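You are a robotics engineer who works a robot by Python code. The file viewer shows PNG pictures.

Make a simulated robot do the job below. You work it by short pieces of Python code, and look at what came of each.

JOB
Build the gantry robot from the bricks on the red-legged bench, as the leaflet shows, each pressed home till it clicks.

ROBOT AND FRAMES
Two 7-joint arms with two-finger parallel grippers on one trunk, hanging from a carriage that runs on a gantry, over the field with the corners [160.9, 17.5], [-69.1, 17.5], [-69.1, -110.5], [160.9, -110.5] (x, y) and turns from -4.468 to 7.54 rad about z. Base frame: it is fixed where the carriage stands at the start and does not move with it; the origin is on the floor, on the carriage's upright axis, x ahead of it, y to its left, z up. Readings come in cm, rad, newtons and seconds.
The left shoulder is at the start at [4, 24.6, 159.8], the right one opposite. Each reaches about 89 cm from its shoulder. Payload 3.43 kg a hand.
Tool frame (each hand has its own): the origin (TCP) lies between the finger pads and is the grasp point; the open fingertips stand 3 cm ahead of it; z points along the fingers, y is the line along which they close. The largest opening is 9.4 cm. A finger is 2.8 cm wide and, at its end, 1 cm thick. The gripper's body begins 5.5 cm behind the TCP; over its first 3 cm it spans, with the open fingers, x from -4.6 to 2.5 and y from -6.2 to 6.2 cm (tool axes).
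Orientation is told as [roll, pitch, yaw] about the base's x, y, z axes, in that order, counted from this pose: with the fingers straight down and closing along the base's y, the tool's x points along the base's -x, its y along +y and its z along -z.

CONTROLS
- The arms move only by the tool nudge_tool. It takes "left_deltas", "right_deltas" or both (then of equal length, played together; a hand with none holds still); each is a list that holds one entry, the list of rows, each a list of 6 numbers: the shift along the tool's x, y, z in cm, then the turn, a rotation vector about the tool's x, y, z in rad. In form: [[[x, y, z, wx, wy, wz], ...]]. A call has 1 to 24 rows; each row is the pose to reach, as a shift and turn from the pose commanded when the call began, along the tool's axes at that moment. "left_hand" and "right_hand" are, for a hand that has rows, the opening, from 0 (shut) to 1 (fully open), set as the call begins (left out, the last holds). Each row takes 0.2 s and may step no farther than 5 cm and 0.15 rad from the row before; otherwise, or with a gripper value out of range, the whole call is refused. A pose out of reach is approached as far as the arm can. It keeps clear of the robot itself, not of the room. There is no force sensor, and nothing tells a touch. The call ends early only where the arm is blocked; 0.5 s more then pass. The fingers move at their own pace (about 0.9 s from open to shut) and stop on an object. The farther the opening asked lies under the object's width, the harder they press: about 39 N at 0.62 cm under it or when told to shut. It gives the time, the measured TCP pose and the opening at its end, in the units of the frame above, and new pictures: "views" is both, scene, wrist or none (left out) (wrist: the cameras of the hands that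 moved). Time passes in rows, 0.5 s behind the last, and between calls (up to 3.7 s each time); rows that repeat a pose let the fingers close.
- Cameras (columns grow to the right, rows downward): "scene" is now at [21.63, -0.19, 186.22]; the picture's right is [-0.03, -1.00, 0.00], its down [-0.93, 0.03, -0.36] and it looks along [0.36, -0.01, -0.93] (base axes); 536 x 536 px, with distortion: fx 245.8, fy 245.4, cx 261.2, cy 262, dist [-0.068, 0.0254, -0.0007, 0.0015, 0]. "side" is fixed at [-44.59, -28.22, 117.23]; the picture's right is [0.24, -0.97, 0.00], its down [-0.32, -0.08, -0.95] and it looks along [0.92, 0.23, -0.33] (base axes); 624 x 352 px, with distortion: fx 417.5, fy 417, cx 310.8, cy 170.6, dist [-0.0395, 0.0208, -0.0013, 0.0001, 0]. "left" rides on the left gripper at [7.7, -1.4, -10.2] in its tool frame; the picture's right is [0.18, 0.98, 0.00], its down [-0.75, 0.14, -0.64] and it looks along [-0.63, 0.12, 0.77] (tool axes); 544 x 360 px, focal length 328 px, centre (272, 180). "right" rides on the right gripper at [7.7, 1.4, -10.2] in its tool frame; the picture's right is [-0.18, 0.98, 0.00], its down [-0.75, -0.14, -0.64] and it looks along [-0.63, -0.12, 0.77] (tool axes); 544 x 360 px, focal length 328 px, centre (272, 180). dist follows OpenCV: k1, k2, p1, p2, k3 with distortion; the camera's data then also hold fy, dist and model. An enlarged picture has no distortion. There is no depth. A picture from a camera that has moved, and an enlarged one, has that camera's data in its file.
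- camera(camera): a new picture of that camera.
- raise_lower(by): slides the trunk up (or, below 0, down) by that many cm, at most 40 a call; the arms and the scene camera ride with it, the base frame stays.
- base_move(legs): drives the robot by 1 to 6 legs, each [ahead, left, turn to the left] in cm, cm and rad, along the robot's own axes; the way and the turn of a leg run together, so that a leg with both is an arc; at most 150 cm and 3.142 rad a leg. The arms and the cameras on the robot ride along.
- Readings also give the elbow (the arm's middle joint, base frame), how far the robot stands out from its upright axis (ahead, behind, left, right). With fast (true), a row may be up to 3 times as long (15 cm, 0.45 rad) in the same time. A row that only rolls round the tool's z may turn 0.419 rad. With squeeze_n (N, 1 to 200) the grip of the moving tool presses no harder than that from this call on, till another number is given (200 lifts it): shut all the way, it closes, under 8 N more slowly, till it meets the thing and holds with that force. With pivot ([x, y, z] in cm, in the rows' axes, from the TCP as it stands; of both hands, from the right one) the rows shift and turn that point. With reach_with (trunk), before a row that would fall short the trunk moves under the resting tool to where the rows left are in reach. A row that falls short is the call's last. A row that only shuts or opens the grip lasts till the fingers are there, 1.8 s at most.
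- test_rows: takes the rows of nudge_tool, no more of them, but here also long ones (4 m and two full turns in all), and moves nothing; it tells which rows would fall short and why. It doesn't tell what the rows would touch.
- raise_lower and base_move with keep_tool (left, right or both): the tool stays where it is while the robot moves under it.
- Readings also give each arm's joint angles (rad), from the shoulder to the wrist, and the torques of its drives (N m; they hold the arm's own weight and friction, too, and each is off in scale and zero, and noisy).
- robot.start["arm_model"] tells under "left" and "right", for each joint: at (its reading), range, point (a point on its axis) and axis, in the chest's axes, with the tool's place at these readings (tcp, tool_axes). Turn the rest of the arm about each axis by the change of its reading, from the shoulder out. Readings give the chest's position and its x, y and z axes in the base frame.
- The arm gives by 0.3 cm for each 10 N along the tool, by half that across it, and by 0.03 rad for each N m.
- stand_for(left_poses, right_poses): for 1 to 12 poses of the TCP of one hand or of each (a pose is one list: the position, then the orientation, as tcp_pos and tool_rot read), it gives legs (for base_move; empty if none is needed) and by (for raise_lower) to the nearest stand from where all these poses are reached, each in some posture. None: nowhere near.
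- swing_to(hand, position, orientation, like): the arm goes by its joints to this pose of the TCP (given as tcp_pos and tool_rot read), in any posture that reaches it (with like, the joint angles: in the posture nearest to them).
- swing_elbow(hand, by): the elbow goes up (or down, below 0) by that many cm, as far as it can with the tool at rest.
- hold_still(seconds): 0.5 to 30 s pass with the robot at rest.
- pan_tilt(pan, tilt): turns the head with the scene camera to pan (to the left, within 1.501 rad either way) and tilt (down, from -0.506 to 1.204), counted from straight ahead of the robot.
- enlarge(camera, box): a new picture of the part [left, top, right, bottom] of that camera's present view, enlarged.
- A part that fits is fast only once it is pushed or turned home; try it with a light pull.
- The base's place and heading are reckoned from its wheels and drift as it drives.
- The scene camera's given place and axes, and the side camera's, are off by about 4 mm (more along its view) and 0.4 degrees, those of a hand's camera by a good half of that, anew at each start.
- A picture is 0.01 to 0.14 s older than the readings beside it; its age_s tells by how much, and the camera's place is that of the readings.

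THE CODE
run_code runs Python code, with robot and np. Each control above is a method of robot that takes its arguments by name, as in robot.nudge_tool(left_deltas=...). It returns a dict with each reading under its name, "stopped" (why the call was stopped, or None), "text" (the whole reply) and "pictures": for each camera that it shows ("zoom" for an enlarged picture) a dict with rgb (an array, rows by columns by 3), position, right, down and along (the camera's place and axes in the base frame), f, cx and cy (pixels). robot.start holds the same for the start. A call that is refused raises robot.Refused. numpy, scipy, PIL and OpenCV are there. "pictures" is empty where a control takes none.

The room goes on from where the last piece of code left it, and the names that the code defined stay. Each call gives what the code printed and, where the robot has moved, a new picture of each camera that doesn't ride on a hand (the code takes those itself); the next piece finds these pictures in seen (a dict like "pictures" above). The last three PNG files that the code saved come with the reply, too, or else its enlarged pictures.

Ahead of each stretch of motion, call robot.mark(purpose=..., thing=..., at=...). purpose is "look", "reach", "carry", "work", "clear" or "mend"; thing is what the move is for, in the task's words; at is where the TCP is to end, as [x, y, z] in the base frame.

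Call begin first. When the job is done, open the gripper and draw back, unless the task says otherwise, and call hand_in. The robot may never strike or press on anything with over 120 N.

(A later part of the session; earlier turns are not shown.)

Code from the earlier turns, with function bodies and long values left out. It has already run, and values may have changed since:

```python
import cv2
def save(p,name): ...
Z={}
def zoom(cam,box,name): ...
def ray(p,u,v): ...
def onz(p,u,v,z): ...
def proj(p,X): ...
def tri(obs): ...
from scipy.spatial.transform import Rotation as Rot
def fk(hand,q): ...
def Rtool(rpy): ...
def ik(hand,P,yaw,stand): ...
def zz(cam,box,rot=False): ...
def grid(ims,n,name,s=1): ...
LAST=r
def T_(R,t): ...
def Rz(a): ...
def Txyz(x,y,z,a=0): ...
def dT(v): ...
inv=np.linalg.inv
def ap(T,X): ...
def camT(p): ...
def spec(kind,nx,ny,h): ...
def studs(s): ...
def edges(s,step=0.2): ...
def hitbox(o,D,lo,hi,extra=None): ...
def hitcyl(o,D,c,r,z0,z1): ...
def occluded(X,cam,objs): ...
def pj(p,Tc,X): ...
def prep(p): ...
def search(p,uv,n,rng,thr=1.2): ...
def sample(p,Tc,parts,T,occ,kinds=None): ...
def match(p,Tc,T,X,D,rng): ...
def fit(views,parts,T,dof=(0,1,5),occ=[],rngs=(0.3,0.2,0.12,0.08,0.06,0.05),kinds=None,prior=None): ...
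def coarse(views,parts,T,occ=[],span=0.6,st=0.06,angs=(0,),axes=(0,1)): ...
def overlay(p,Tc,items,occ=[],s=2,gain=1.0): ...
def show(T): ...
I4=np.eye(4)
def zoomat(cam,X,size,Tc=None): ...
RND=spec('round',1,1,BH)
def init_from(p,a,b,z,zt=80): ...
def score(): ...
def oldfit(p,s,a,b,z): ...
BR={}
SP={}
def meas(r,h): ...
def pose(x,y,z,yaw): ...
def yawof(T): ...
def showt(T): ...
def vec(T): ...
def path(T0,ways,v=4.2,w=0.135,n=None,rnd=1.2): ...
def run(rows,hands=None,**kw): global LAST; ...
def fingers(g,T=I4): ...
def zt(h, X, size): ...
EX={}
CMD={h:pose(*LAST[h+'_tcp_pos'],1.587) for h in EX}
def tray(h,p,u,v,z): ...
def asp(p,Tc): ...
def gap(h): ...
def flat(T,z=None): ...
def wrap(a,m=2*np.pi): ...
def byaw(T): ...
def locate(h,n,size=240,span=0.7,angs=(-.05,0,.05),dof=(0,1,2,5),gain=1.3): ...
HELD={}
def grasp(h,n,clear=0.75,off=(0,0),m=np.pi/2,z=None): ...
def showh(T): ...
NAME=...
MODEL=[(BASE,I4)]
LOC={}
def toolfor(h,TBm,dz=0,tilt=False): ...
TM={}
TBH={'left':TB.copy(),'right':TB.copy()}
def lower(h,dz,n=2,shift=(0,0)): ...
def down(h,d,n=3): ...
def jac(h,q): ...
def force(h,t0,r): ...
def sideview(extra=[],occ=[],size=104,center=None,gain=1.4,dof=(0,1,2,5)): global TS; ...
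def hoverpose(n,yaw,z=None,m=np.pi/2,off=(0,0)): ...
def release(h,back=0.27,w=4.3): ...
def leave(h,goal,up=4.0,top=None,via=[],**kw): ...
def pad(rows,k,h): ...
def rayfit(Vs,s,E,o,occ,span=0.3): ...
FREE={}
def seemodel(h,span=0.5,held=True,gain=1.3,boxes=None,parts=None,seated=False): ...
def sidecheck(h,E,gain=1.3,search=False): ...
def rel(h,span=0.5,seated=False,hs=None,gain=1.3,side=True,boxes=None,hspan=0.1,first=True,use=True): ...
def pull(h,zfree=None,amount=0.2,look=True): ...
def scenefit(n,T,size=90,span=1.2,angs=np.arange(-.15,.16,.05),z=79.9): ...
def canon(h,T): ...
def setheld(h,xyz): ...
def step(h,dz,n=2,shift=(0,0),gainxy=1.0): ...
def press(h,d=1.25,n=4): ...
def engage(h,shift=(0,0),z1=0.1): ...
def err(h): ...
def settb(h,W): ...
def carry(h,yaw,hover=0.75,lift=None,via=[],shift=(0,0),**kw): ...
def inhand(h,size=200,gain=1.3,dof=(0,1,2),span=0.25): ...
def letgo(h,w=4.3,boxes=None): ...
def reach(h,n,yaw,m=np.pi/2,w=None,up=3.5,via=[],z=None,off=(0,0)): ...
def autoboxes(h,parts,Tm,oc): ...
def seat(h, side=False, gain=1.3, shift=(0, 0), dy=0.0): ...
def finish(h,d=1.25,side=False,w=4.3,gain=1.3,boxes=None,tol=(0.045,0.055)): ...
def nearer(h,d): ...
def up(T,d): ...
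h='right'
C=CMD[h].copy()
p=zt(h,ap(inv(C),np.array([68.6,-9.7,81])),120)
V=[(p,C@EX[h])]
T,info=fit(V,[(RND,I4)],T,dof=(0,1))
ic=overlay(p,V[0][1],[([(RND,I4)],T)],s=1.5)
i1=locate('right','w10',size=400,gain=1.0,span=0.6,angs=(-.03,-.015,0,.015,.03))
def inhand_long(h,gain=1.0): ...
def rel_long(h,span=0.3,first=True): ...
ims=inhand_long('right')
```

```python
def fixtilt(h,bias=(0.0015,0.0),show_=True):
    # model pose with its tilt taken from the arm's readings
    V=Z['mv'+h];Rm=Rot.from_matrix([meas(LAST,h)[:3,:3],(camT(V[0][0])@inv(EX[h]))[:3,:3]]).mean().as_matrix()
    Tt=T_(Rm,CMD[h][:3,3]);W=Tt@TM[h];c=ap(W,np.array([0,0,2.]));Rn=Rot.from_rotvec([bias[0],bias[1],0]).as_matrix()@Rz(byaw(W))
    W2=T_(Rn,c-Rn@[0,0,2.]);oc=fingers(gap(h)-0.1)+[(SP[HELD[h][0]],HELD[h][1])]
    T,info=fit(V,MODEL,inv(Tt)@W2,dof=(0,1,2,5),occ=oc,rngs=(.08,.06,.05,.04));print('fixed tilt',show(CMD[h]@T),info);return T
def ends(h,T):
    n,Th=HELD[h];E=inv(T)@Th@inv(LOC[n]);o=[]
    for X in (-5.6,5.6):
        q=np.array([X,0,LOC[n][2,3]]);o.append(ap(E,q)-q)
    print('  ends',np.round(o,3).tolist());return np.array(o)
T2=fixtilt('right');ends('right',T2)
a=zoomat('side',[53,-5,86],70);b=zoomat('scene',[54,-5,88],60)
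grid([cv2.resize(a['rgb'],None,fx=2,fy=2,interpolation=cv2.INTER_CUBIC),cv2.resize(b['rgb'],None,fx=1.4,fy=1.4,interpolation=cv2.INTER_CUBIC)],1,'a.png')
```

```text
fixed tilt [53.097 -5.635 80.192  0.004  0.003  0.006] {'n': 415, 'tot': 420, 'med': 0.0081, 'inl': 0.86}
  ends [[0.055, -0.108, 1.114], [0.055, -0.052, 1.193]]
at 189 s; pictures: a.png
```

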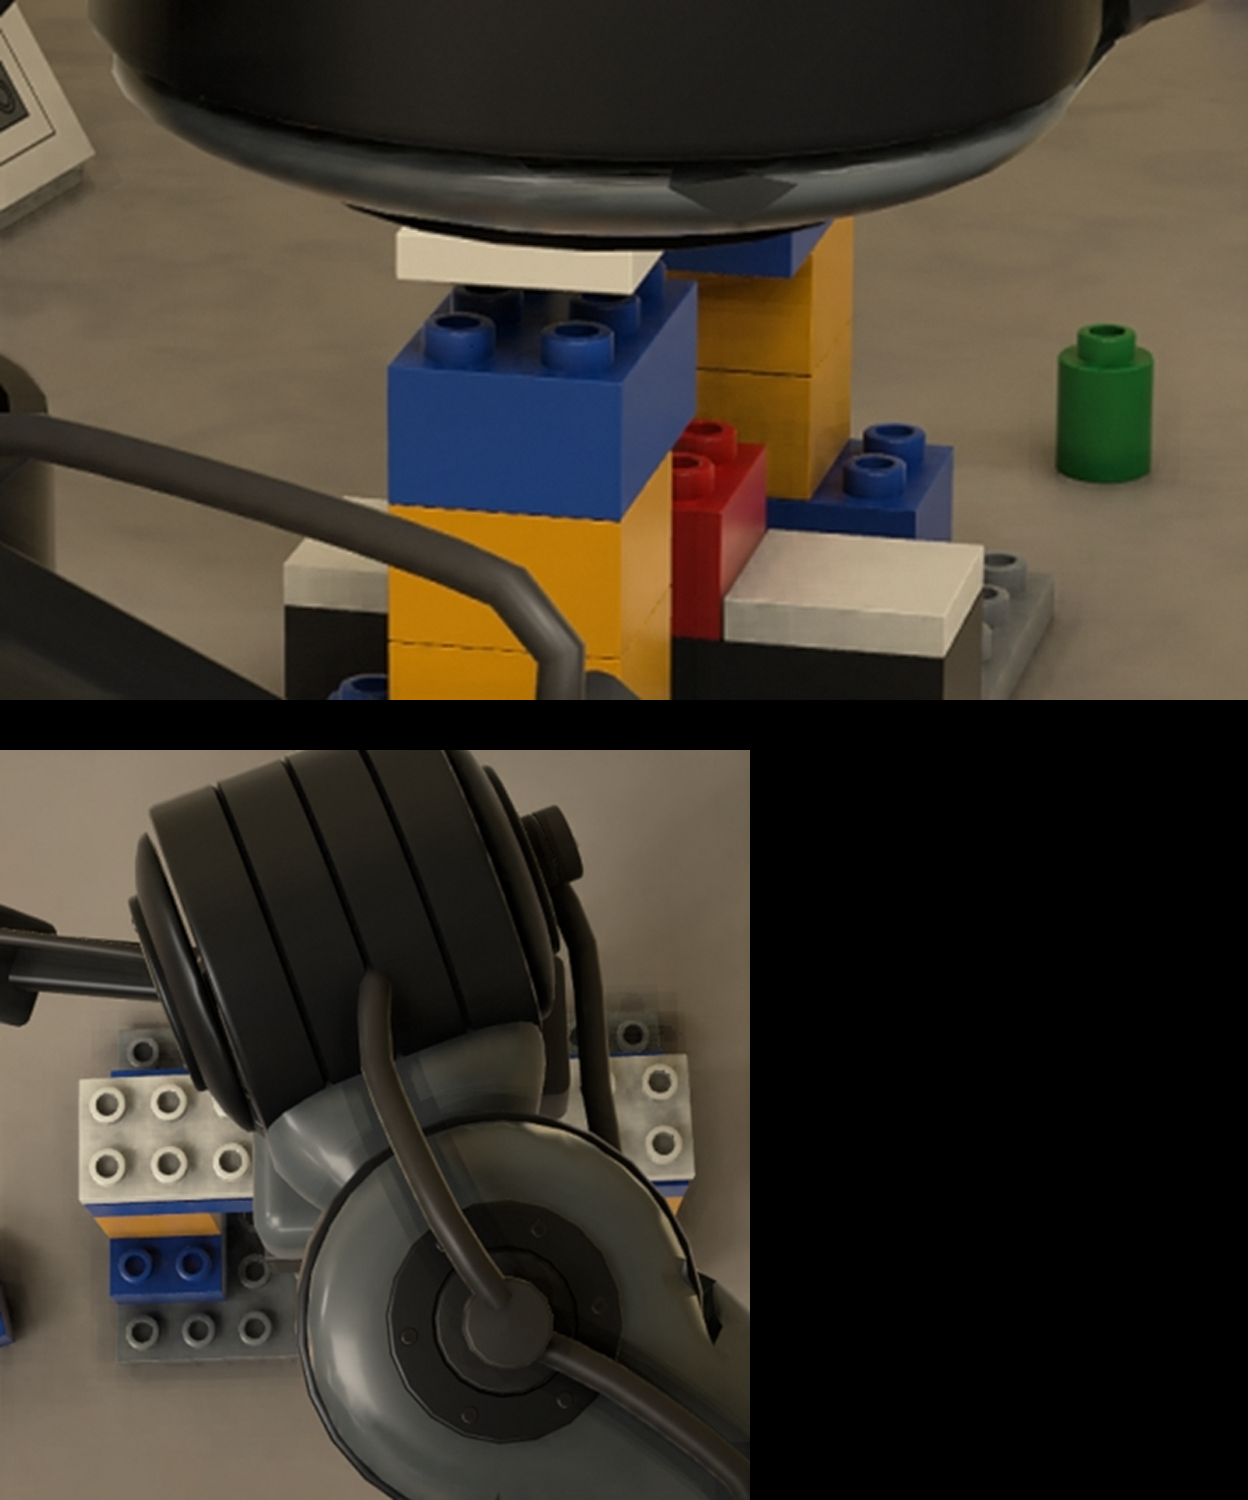

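```python
def longpose(h,T,dz,dpitch=0.0):
    W=CMD[h]@T;n,Th=HELD[h];cur=CMD[h]@Th;tgt=W@Txyz(0,0,dz)@LOC[n]
    dy=wrap(byaw(tgt)-byaw(cur));R=Rot.from_rotvec([0,dpitch,0]).as_matrix()@Rz(dy)@CMD[h][:3,:3]
    return T_(R,tgt[:3,3]-R@Th[:3,3])
def endview(name='b.png'):
    a=zoomat('side',[46,-5,88.2],45);Z['ev']=a
    im=cv2.resize(a['rgb'],None,fx=2,fy=2,interpolation=cv2.INTER_CUBIC);grid([im],1,name)
g=longpose('right',T2,0.6,0.004);print((g[:3,3]-CMD['right'][:3,3]).round(3),showt(g))
robot.mark(purpose='carry',thing=NAME['w10'],at=[float(v) for v in g[:3,3]-[0,0,.6]])
run({'right':[up(g,0.27),g]})
TBH['right']=flat(Txyz(53.12,-5.65,80.19,0.007))
rel_long('right',span=0.2);T2=fixtilt('right');ends('right',T2);endview()
```

```text
[-0.045  0.082 -0.553] [53.152 -5.675 92.086  0.     0.004  0.006]
right t 189.4 at [53.03  -5.7   92.07  -0.001  0.008  0.006] err [-0.122 -0.025 -0.016 -0.001  0.004  0.   ] gap 3.08
w10 in hand [ 0.014  0.001  2.97  -0.    -0.003 -0.   ] {'n': 438, 'tot': 442, 'med': 0.0051, 'inl': 0.96}
model [53.122 -5.573 80.192  0.004 -0.006  0.01 ] {'n': 354, 'tot': 358, 'med': 0.0074, 'inl': 0.91}
 held minus place (model axes) [ 0.057 -0.068  0.604] [-0.0036  0.0069 -0.004 ]
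  end -5.6 [ 0.057 -0.045  0.643]
  end 5.6 [ 0.057 -0.09   0.566]
fixed tilt [53.113 -5.574 80.19   0.003 -0.003  0.01 ] {'n': 348, 'tot': 352, 'med': 0.0083, 'inl': 0.91}
  ends [[0.037, -0.049, 0.626], [0.037, -0.091, 0.587]]
at 189 s; pictures: scene, side, a.png, b.png
```

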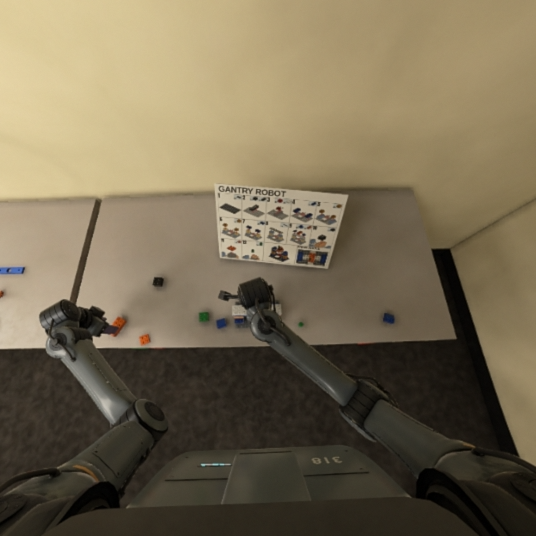

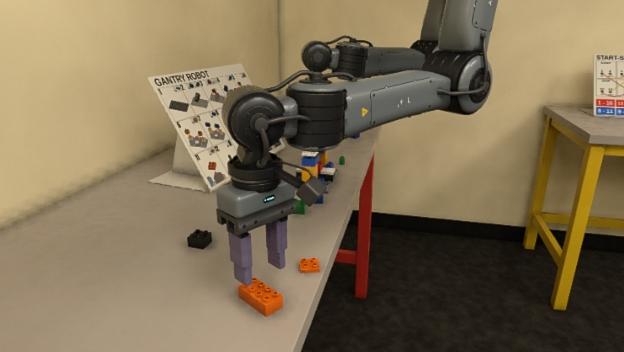

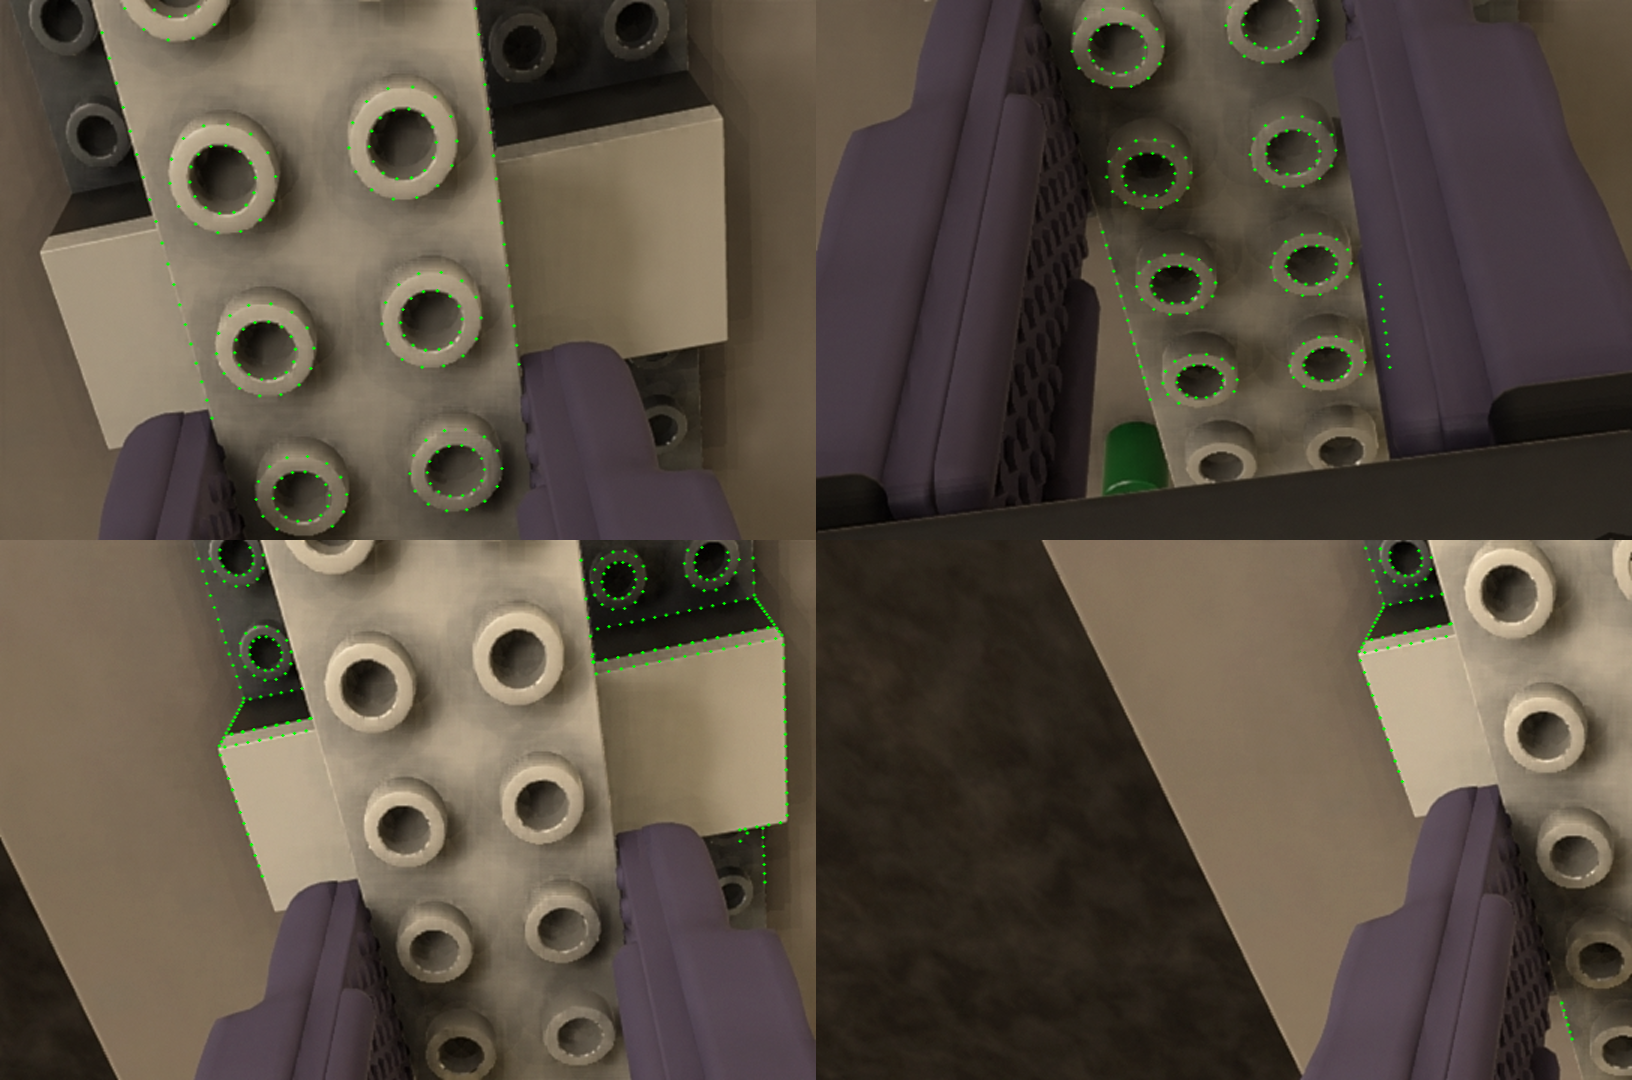

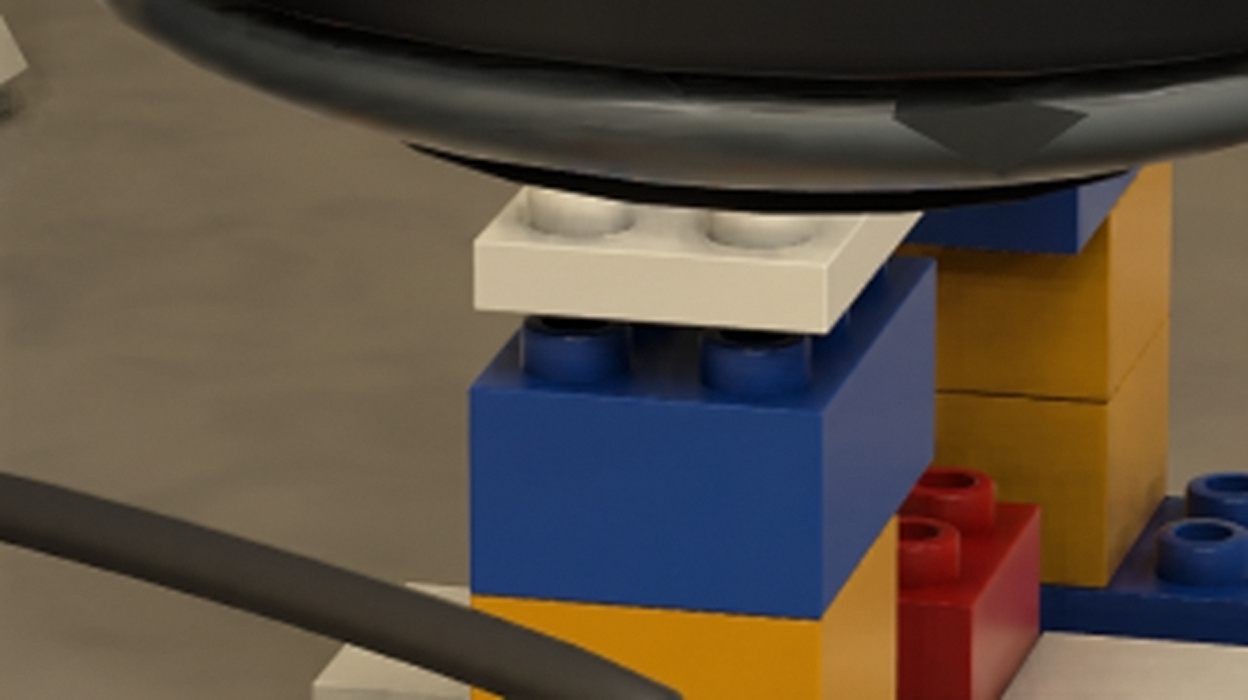

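```python
FREE['right']=LAST['right_joint torques']
g=longpose('right',T2,0.12,-0.002);g[0,3]-=0.005;print((g[:3,3]-CMD['right'][:3,3]).round(3),showt(g))
r=run({'right':[up(g,0.43),up(g,0.3),g]});print(force('right',FREE['right'],r))
rel_long('right',span=0.2);T2=fixtilt('right');ends('right',T2);endview()
```

```text
[-0.047  0.071 -0.486] [53.105 -5.603 91.599  0.     0.002  0.01 ]
right t 190.3 at [52.92  -5.64  91.93  -0.002  0.003  0.005] err [-0.185 -0.037  0.331 -0.002  0.001 -0.005] gap 3.08
[ 1.3  0.4 -6.4]
w10 in hand [ 0.015  0.     2.969 -0.    -0.003  0.   ] {'n': 436, 'tot': 442, 'med': 0.0051, 'inl': 0.96}
model [53.204 -5.589 79.932  0.008 -0.004  0.015] {'n': 370, 'tot': 372, 'med': 0.0078, 'inl': 0.91}
 held minus place (model axes) [-0.085  0.061  0.379] [-0.0084  0.0028 -0.006 ]
  end -5.6 [-0.085  0.094  0.394]
  end 5.6 [-0.085  0.027  0.364]
fixed tilt [53.195 -5.597 79.928  0.004 -0.001  0.014] {'n': 371, 'tot': 372, 'med': 0.0081, 'inl': 0.9}
  ends [[-0.105, 0.052, 0.38], [-0.105, 0.003, 0.385]]
at 190 s; pictures: scene, side, a.png, b.png
```

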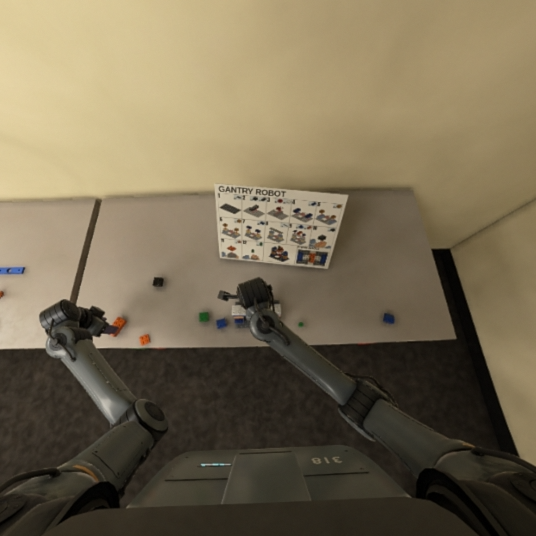

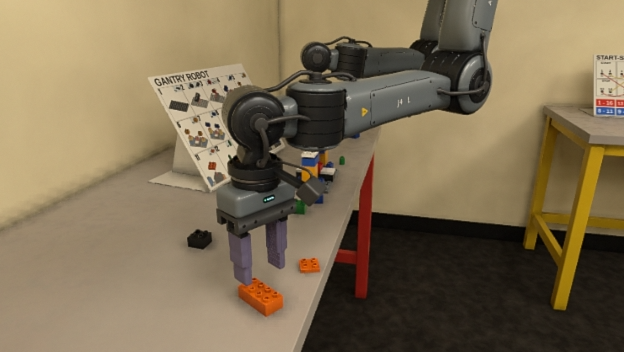

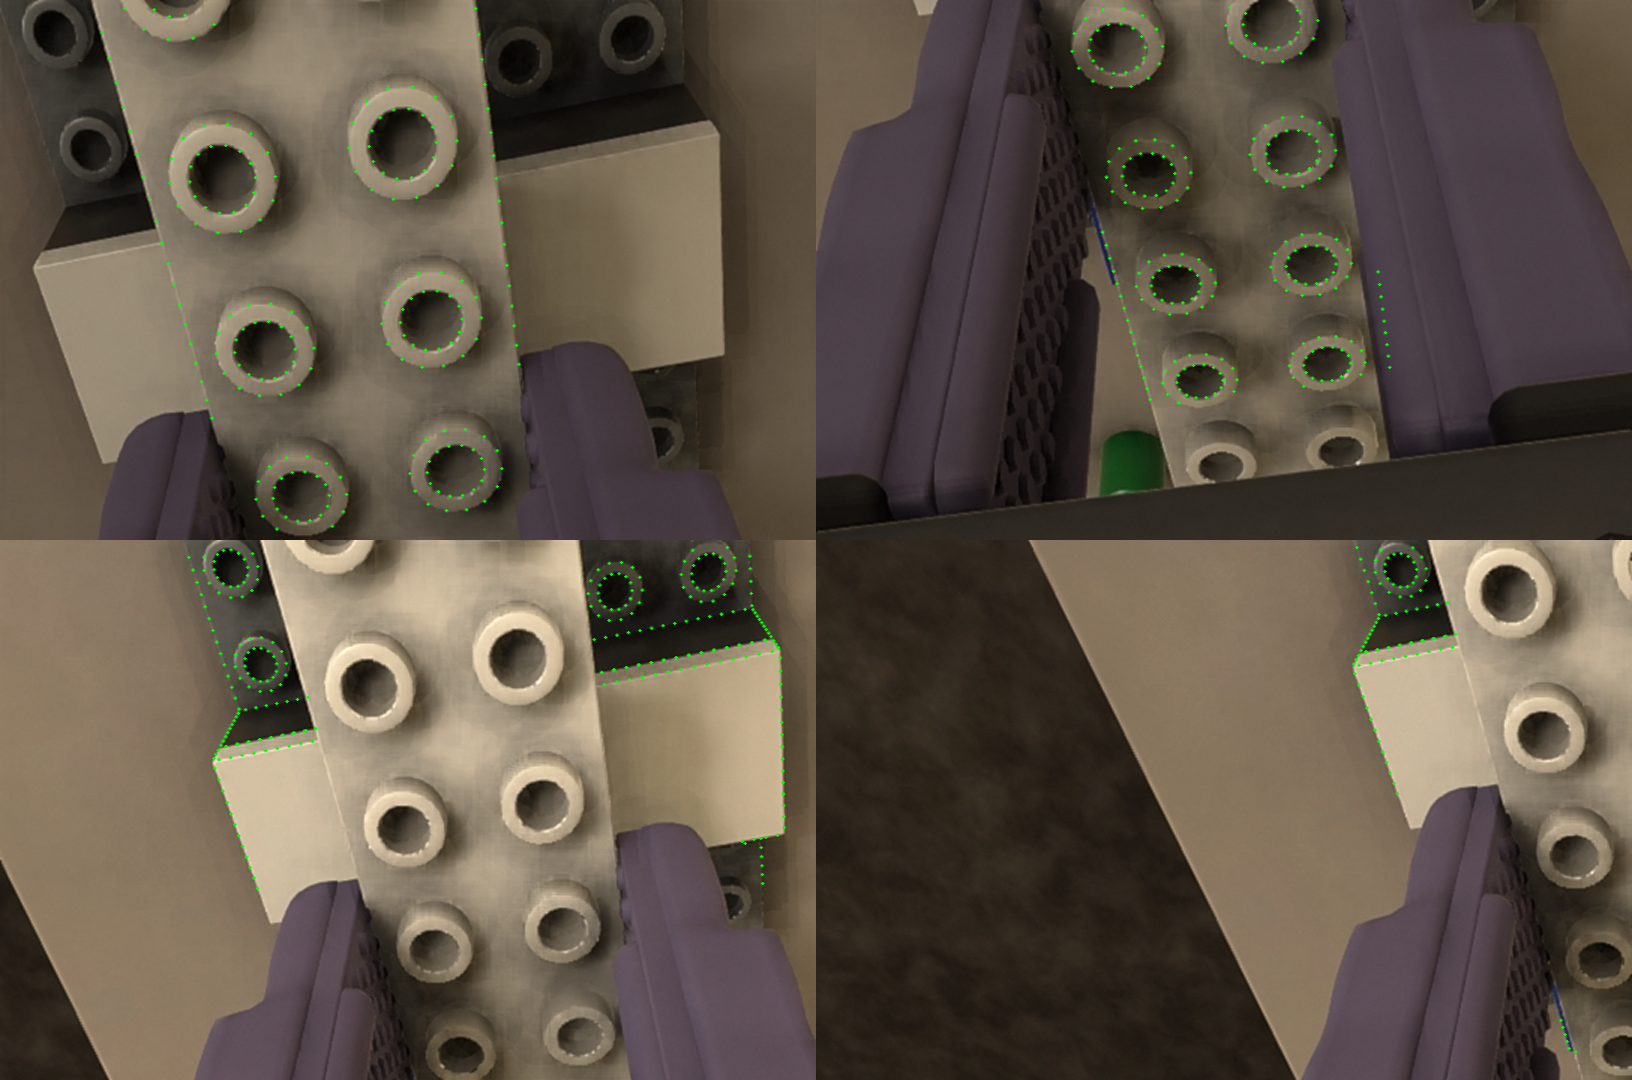

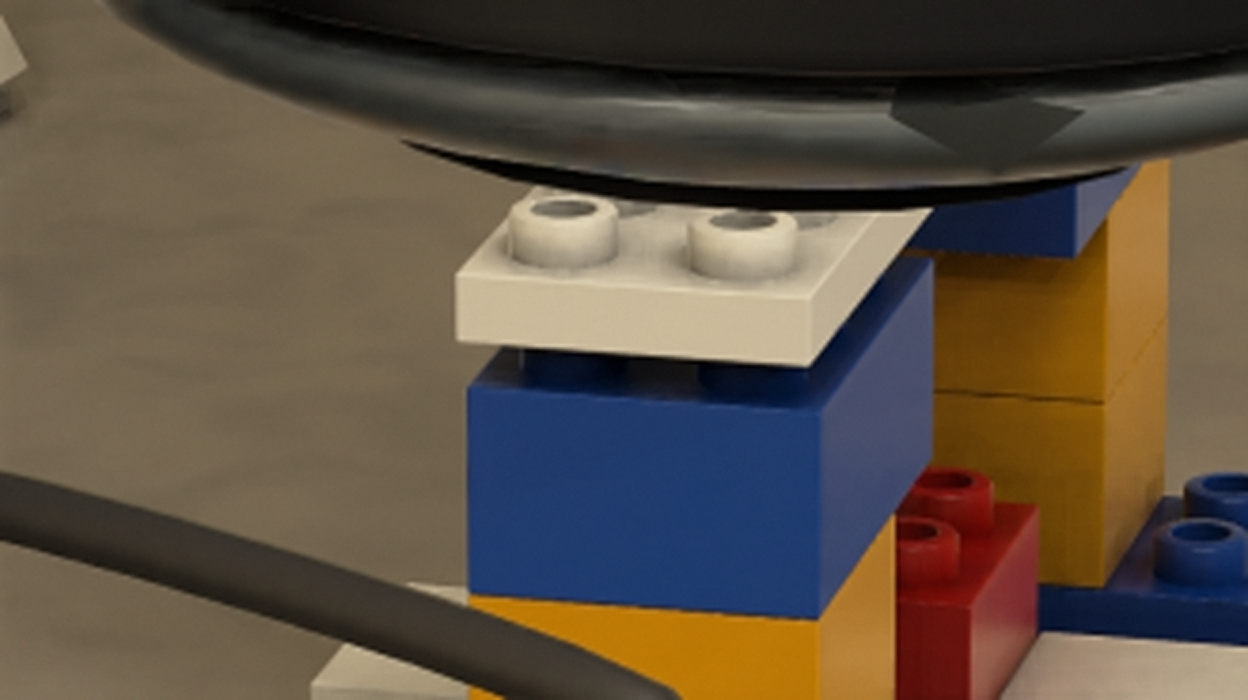

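```python
g=CMD['right'].copy();g[:3,3]+=[0.09,-0.035,0.42];g[:3,:3]=Rz(0.004)@g[:3,:3]
robot.mark(purpose='mend',thing=NAME['w10'],at=[float(v) for v in g[:3,3]-[0,0,.55]])
r=run({'right':[g]})
rel_long('right',span=0.2);T2=fixtilt('right');ends('right',T2);endview()
```

```text
right t 190.9 at [53.18  -5.71  91.89  -0.002  0.001  0.014] err [-0.015 -0.072 -0.129 -0.002 -0.001  0.   ] gap 3.08
w10 in hand [ 0.015  0.001  2.967 -0.    -0.004  0.   ] {'n': 437, 'tot': 442, 'med': 0.005, 'inl': 0.96}
model [53.095 -5.559 80.264  0.005 -0.006  0.011] {'n': 349, 'tot': 354, 'med': 0.0074, 'inl': 0.85}
 held minus place (model axes) [ 0.129 -0.034  0.469] [-0.0051  0.0037  0.0029]
  end -5.6 [ 0.129 -0.05   0.49 ]
  end 5.6 [ 0.129 -0.018  0.448]
fixed tilt [53.082 -5.563 80.259  0.004 -0.001  0.01 ] {'n': 348, 'tot': 352, 'med': 0.0095, 'inl': 0.91}
  ends [[0.097, -0.061, 0.466], [0.097, -0.024, 0.482]]
at 191 s; pictures: scene, side, a.png, b.png
```

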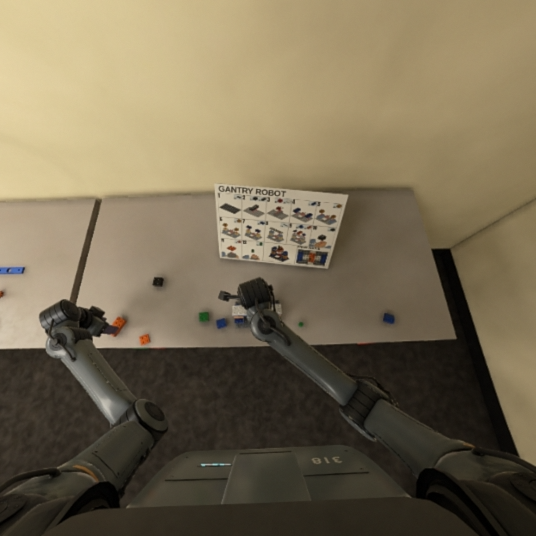

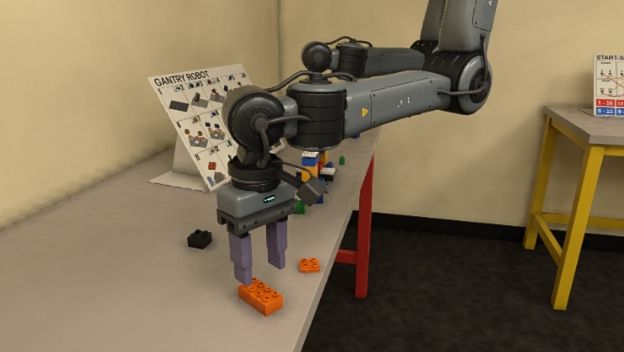

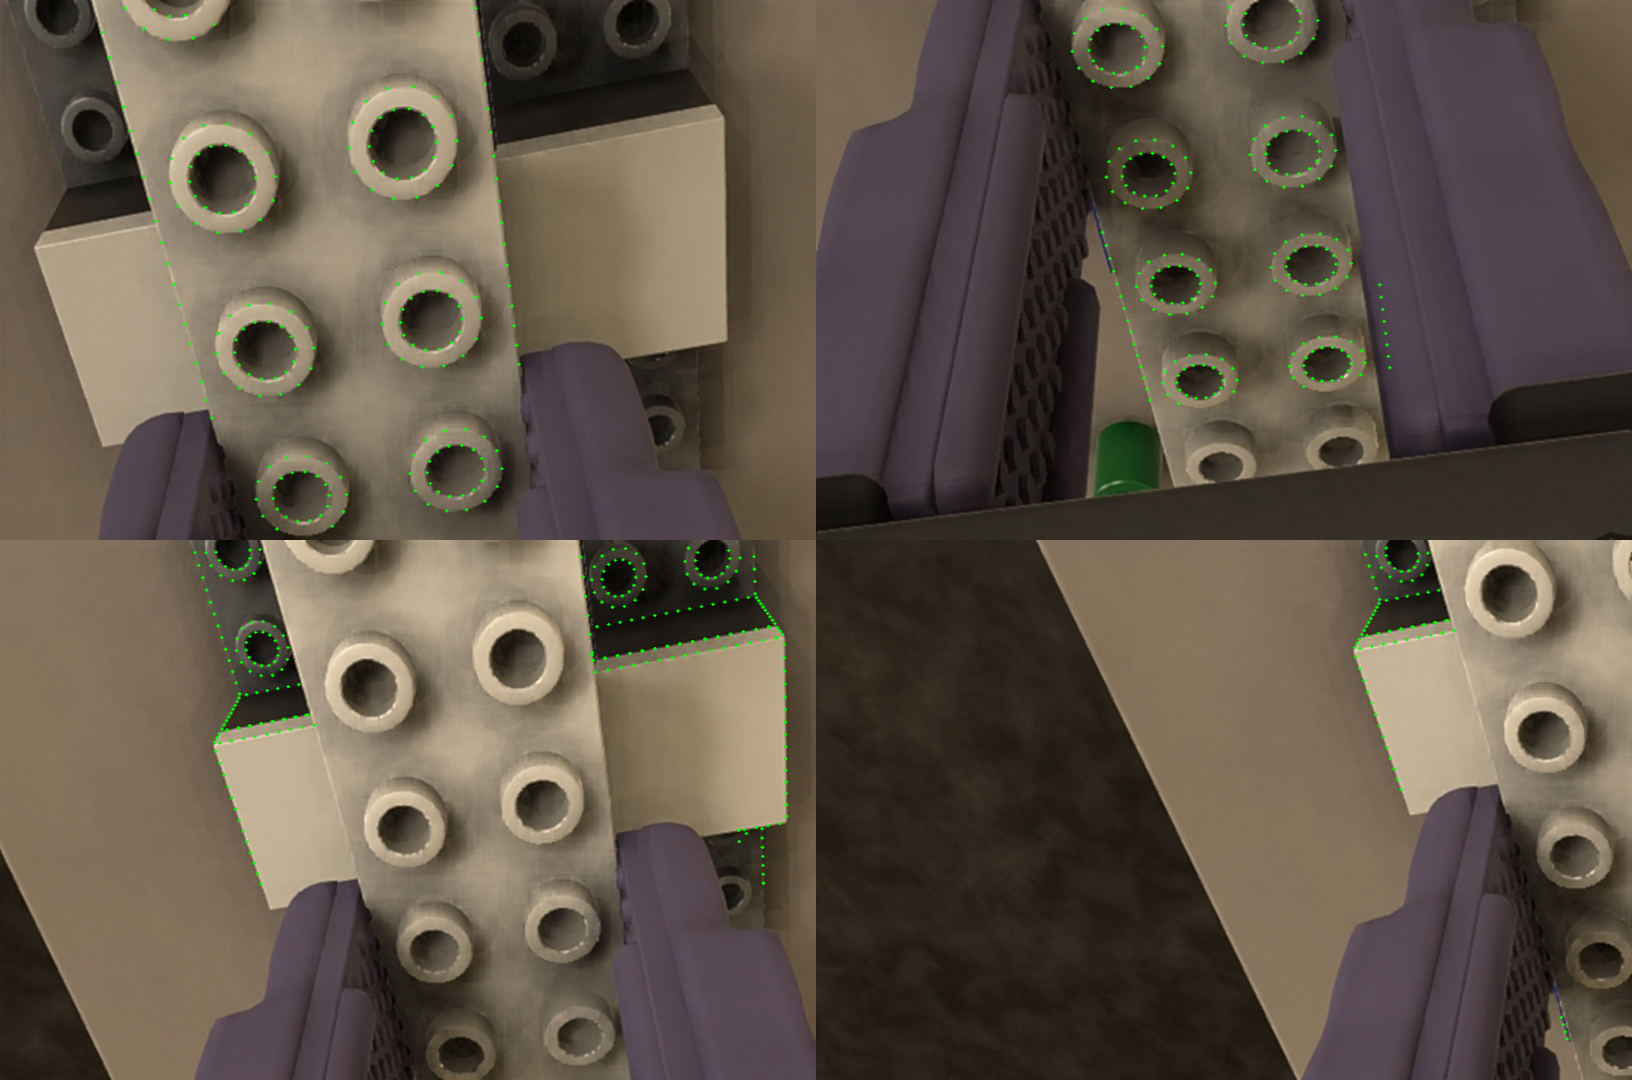

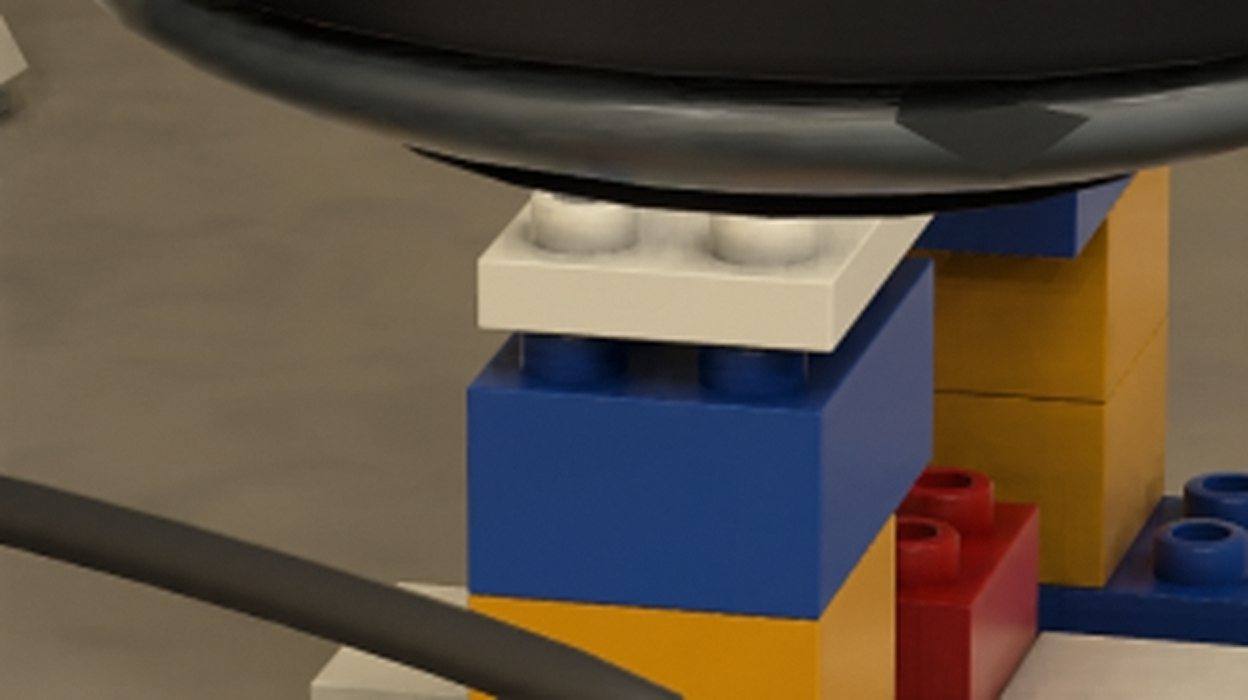

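```python
S=CMD['right'].copy();R=[]
for d in ([0,0.025,-0.13],[-0.02,0.03,-0.24],[-0.05,0.03,-0.33],[-0.05,0.03,-0.42]):
    A=S.copy();A[:3,3]+=d;R.append(A)
r=run({'right':R});print(force('right',FREE['right'],r))
rel_long('right',span=0.2);T2=fixtilt('right');ends('right',T2);endview()
```

```text
right t 191.7 at [53.19  -5.63  91.77  -0.002  0.003  0.014] err [ 0.045 -0.022  0.171 -0.002  0.001  0.   ] gap 3.08
[ 1.1  1.3 -5.7]
w10 in hand [ 0.017  0.001  2.964 -0.    -0.004  0.   ] {'n': 434, 'tot': 442, 'med': 0.0051, 'inl': 0.96}
model [53.138 -5.588 79.996 -0.002 -0.003  0.012] {'n': 368, 'tot': 373, 'med': 0.0093, 'inl': 0.88}
 held minus place (model axes) [ 0.013 -0.037  0.319] [0.0021 0.0015 0.0014]
  end -5.6 [ 0.013 -0.045  0.328]
  end 5.6 [ 0.013 -0.03   0.311]
fixed tilt [53.131 -5.579 79.998  0.003 -0.001  0.014] {'n': 358, 'tot': 362, 'med': 0.0095, 'inl': 0.91}
  ends [[0.002, 0.005, 0.314], [0.002, -0.001, 0.32]]
at 192 s; pictures: scene, side, a.png, b.png
```

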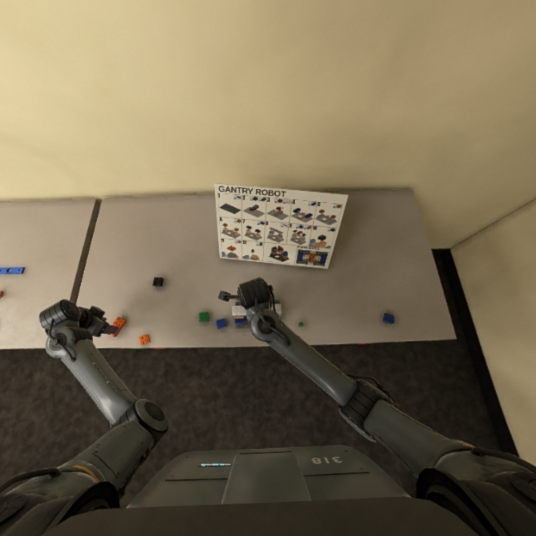

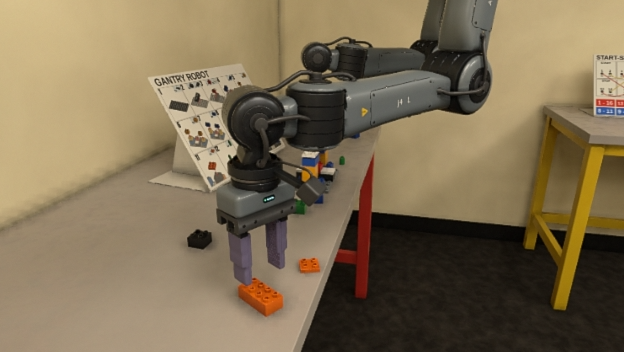

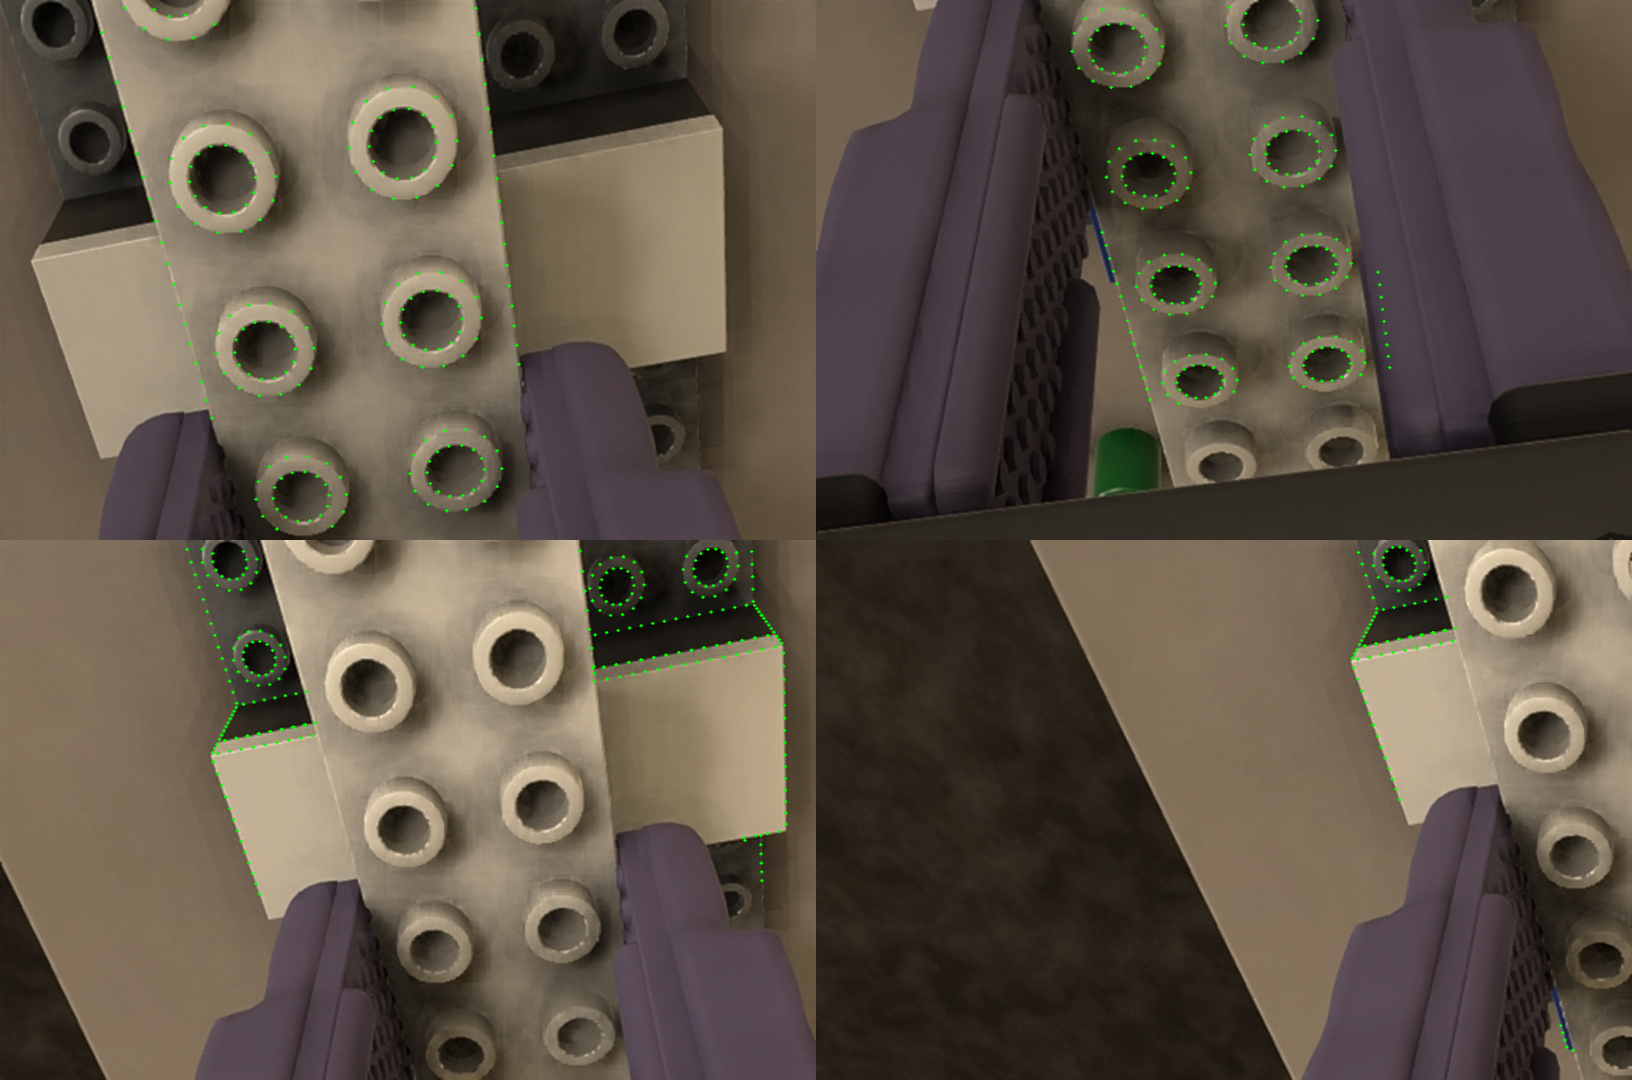

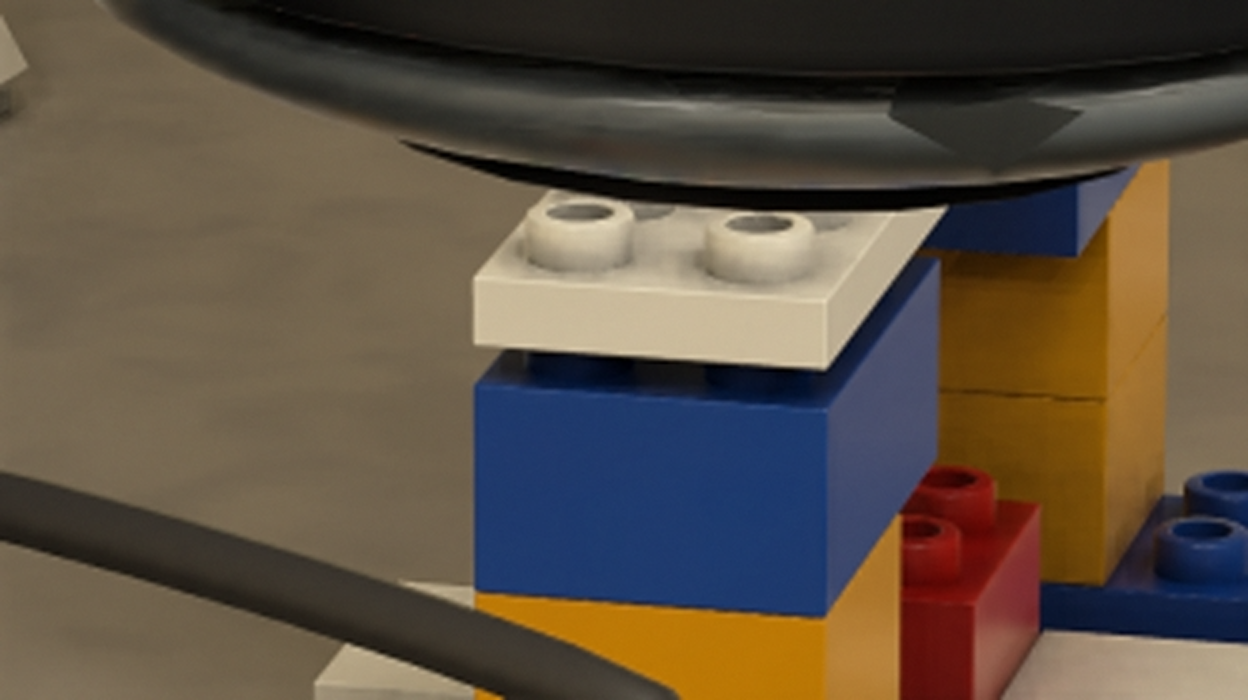

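```python
press('right',1.55)
HELD['right']=('w10',HELD['right'][1])
rel_long('right',span=0.2);T2=fixtilt('right');ends('right',T2);endview()
```

```text
right t 192.9 at [53.14  -5.73  91.3   -0.004  0.004  0.013] err [-0.005 -0.122  1.251 -0.004  0.002 -0.001] gap 3.08
torques [2.25, 0.23, 0.79, -1.51, -0.31, 1.76, -0.02]
force [  5.9   4.3 -34. ]
w10 in hand [ 0.014 -0.003  2.95  -0.    -0.004  0.   ] {'n': 438, 'tot': 444, 'med': 0.0052, 'inl': 0.96}
model [53.154 -5.578 78.808  0.001 -0.004  0.012] {'n': 385, 'tot': 385, 'med': 0.009, 'inl': 0.9}
 held minus place (model axes) [ 0.004 -0.024 -0.029] [-0.0011  0.0018  0.0013]
  end -5.6 [ 0.004 -0.031 -0.019]
  end 5.6 [ 0.004 -0.017 -0.039]
fixed tilt [53.147 -5.569 78.81   0.006 -0.002  0.014] {'n': 376, 'tot': 376, 'med': 0.0092, 'inl': 0.92}
  ends [[-0.009, 0.014, -0.034], [-0.009, 0.008, -0.027]]
at 193 s; pictures: scene, side, a.png, b.png
```

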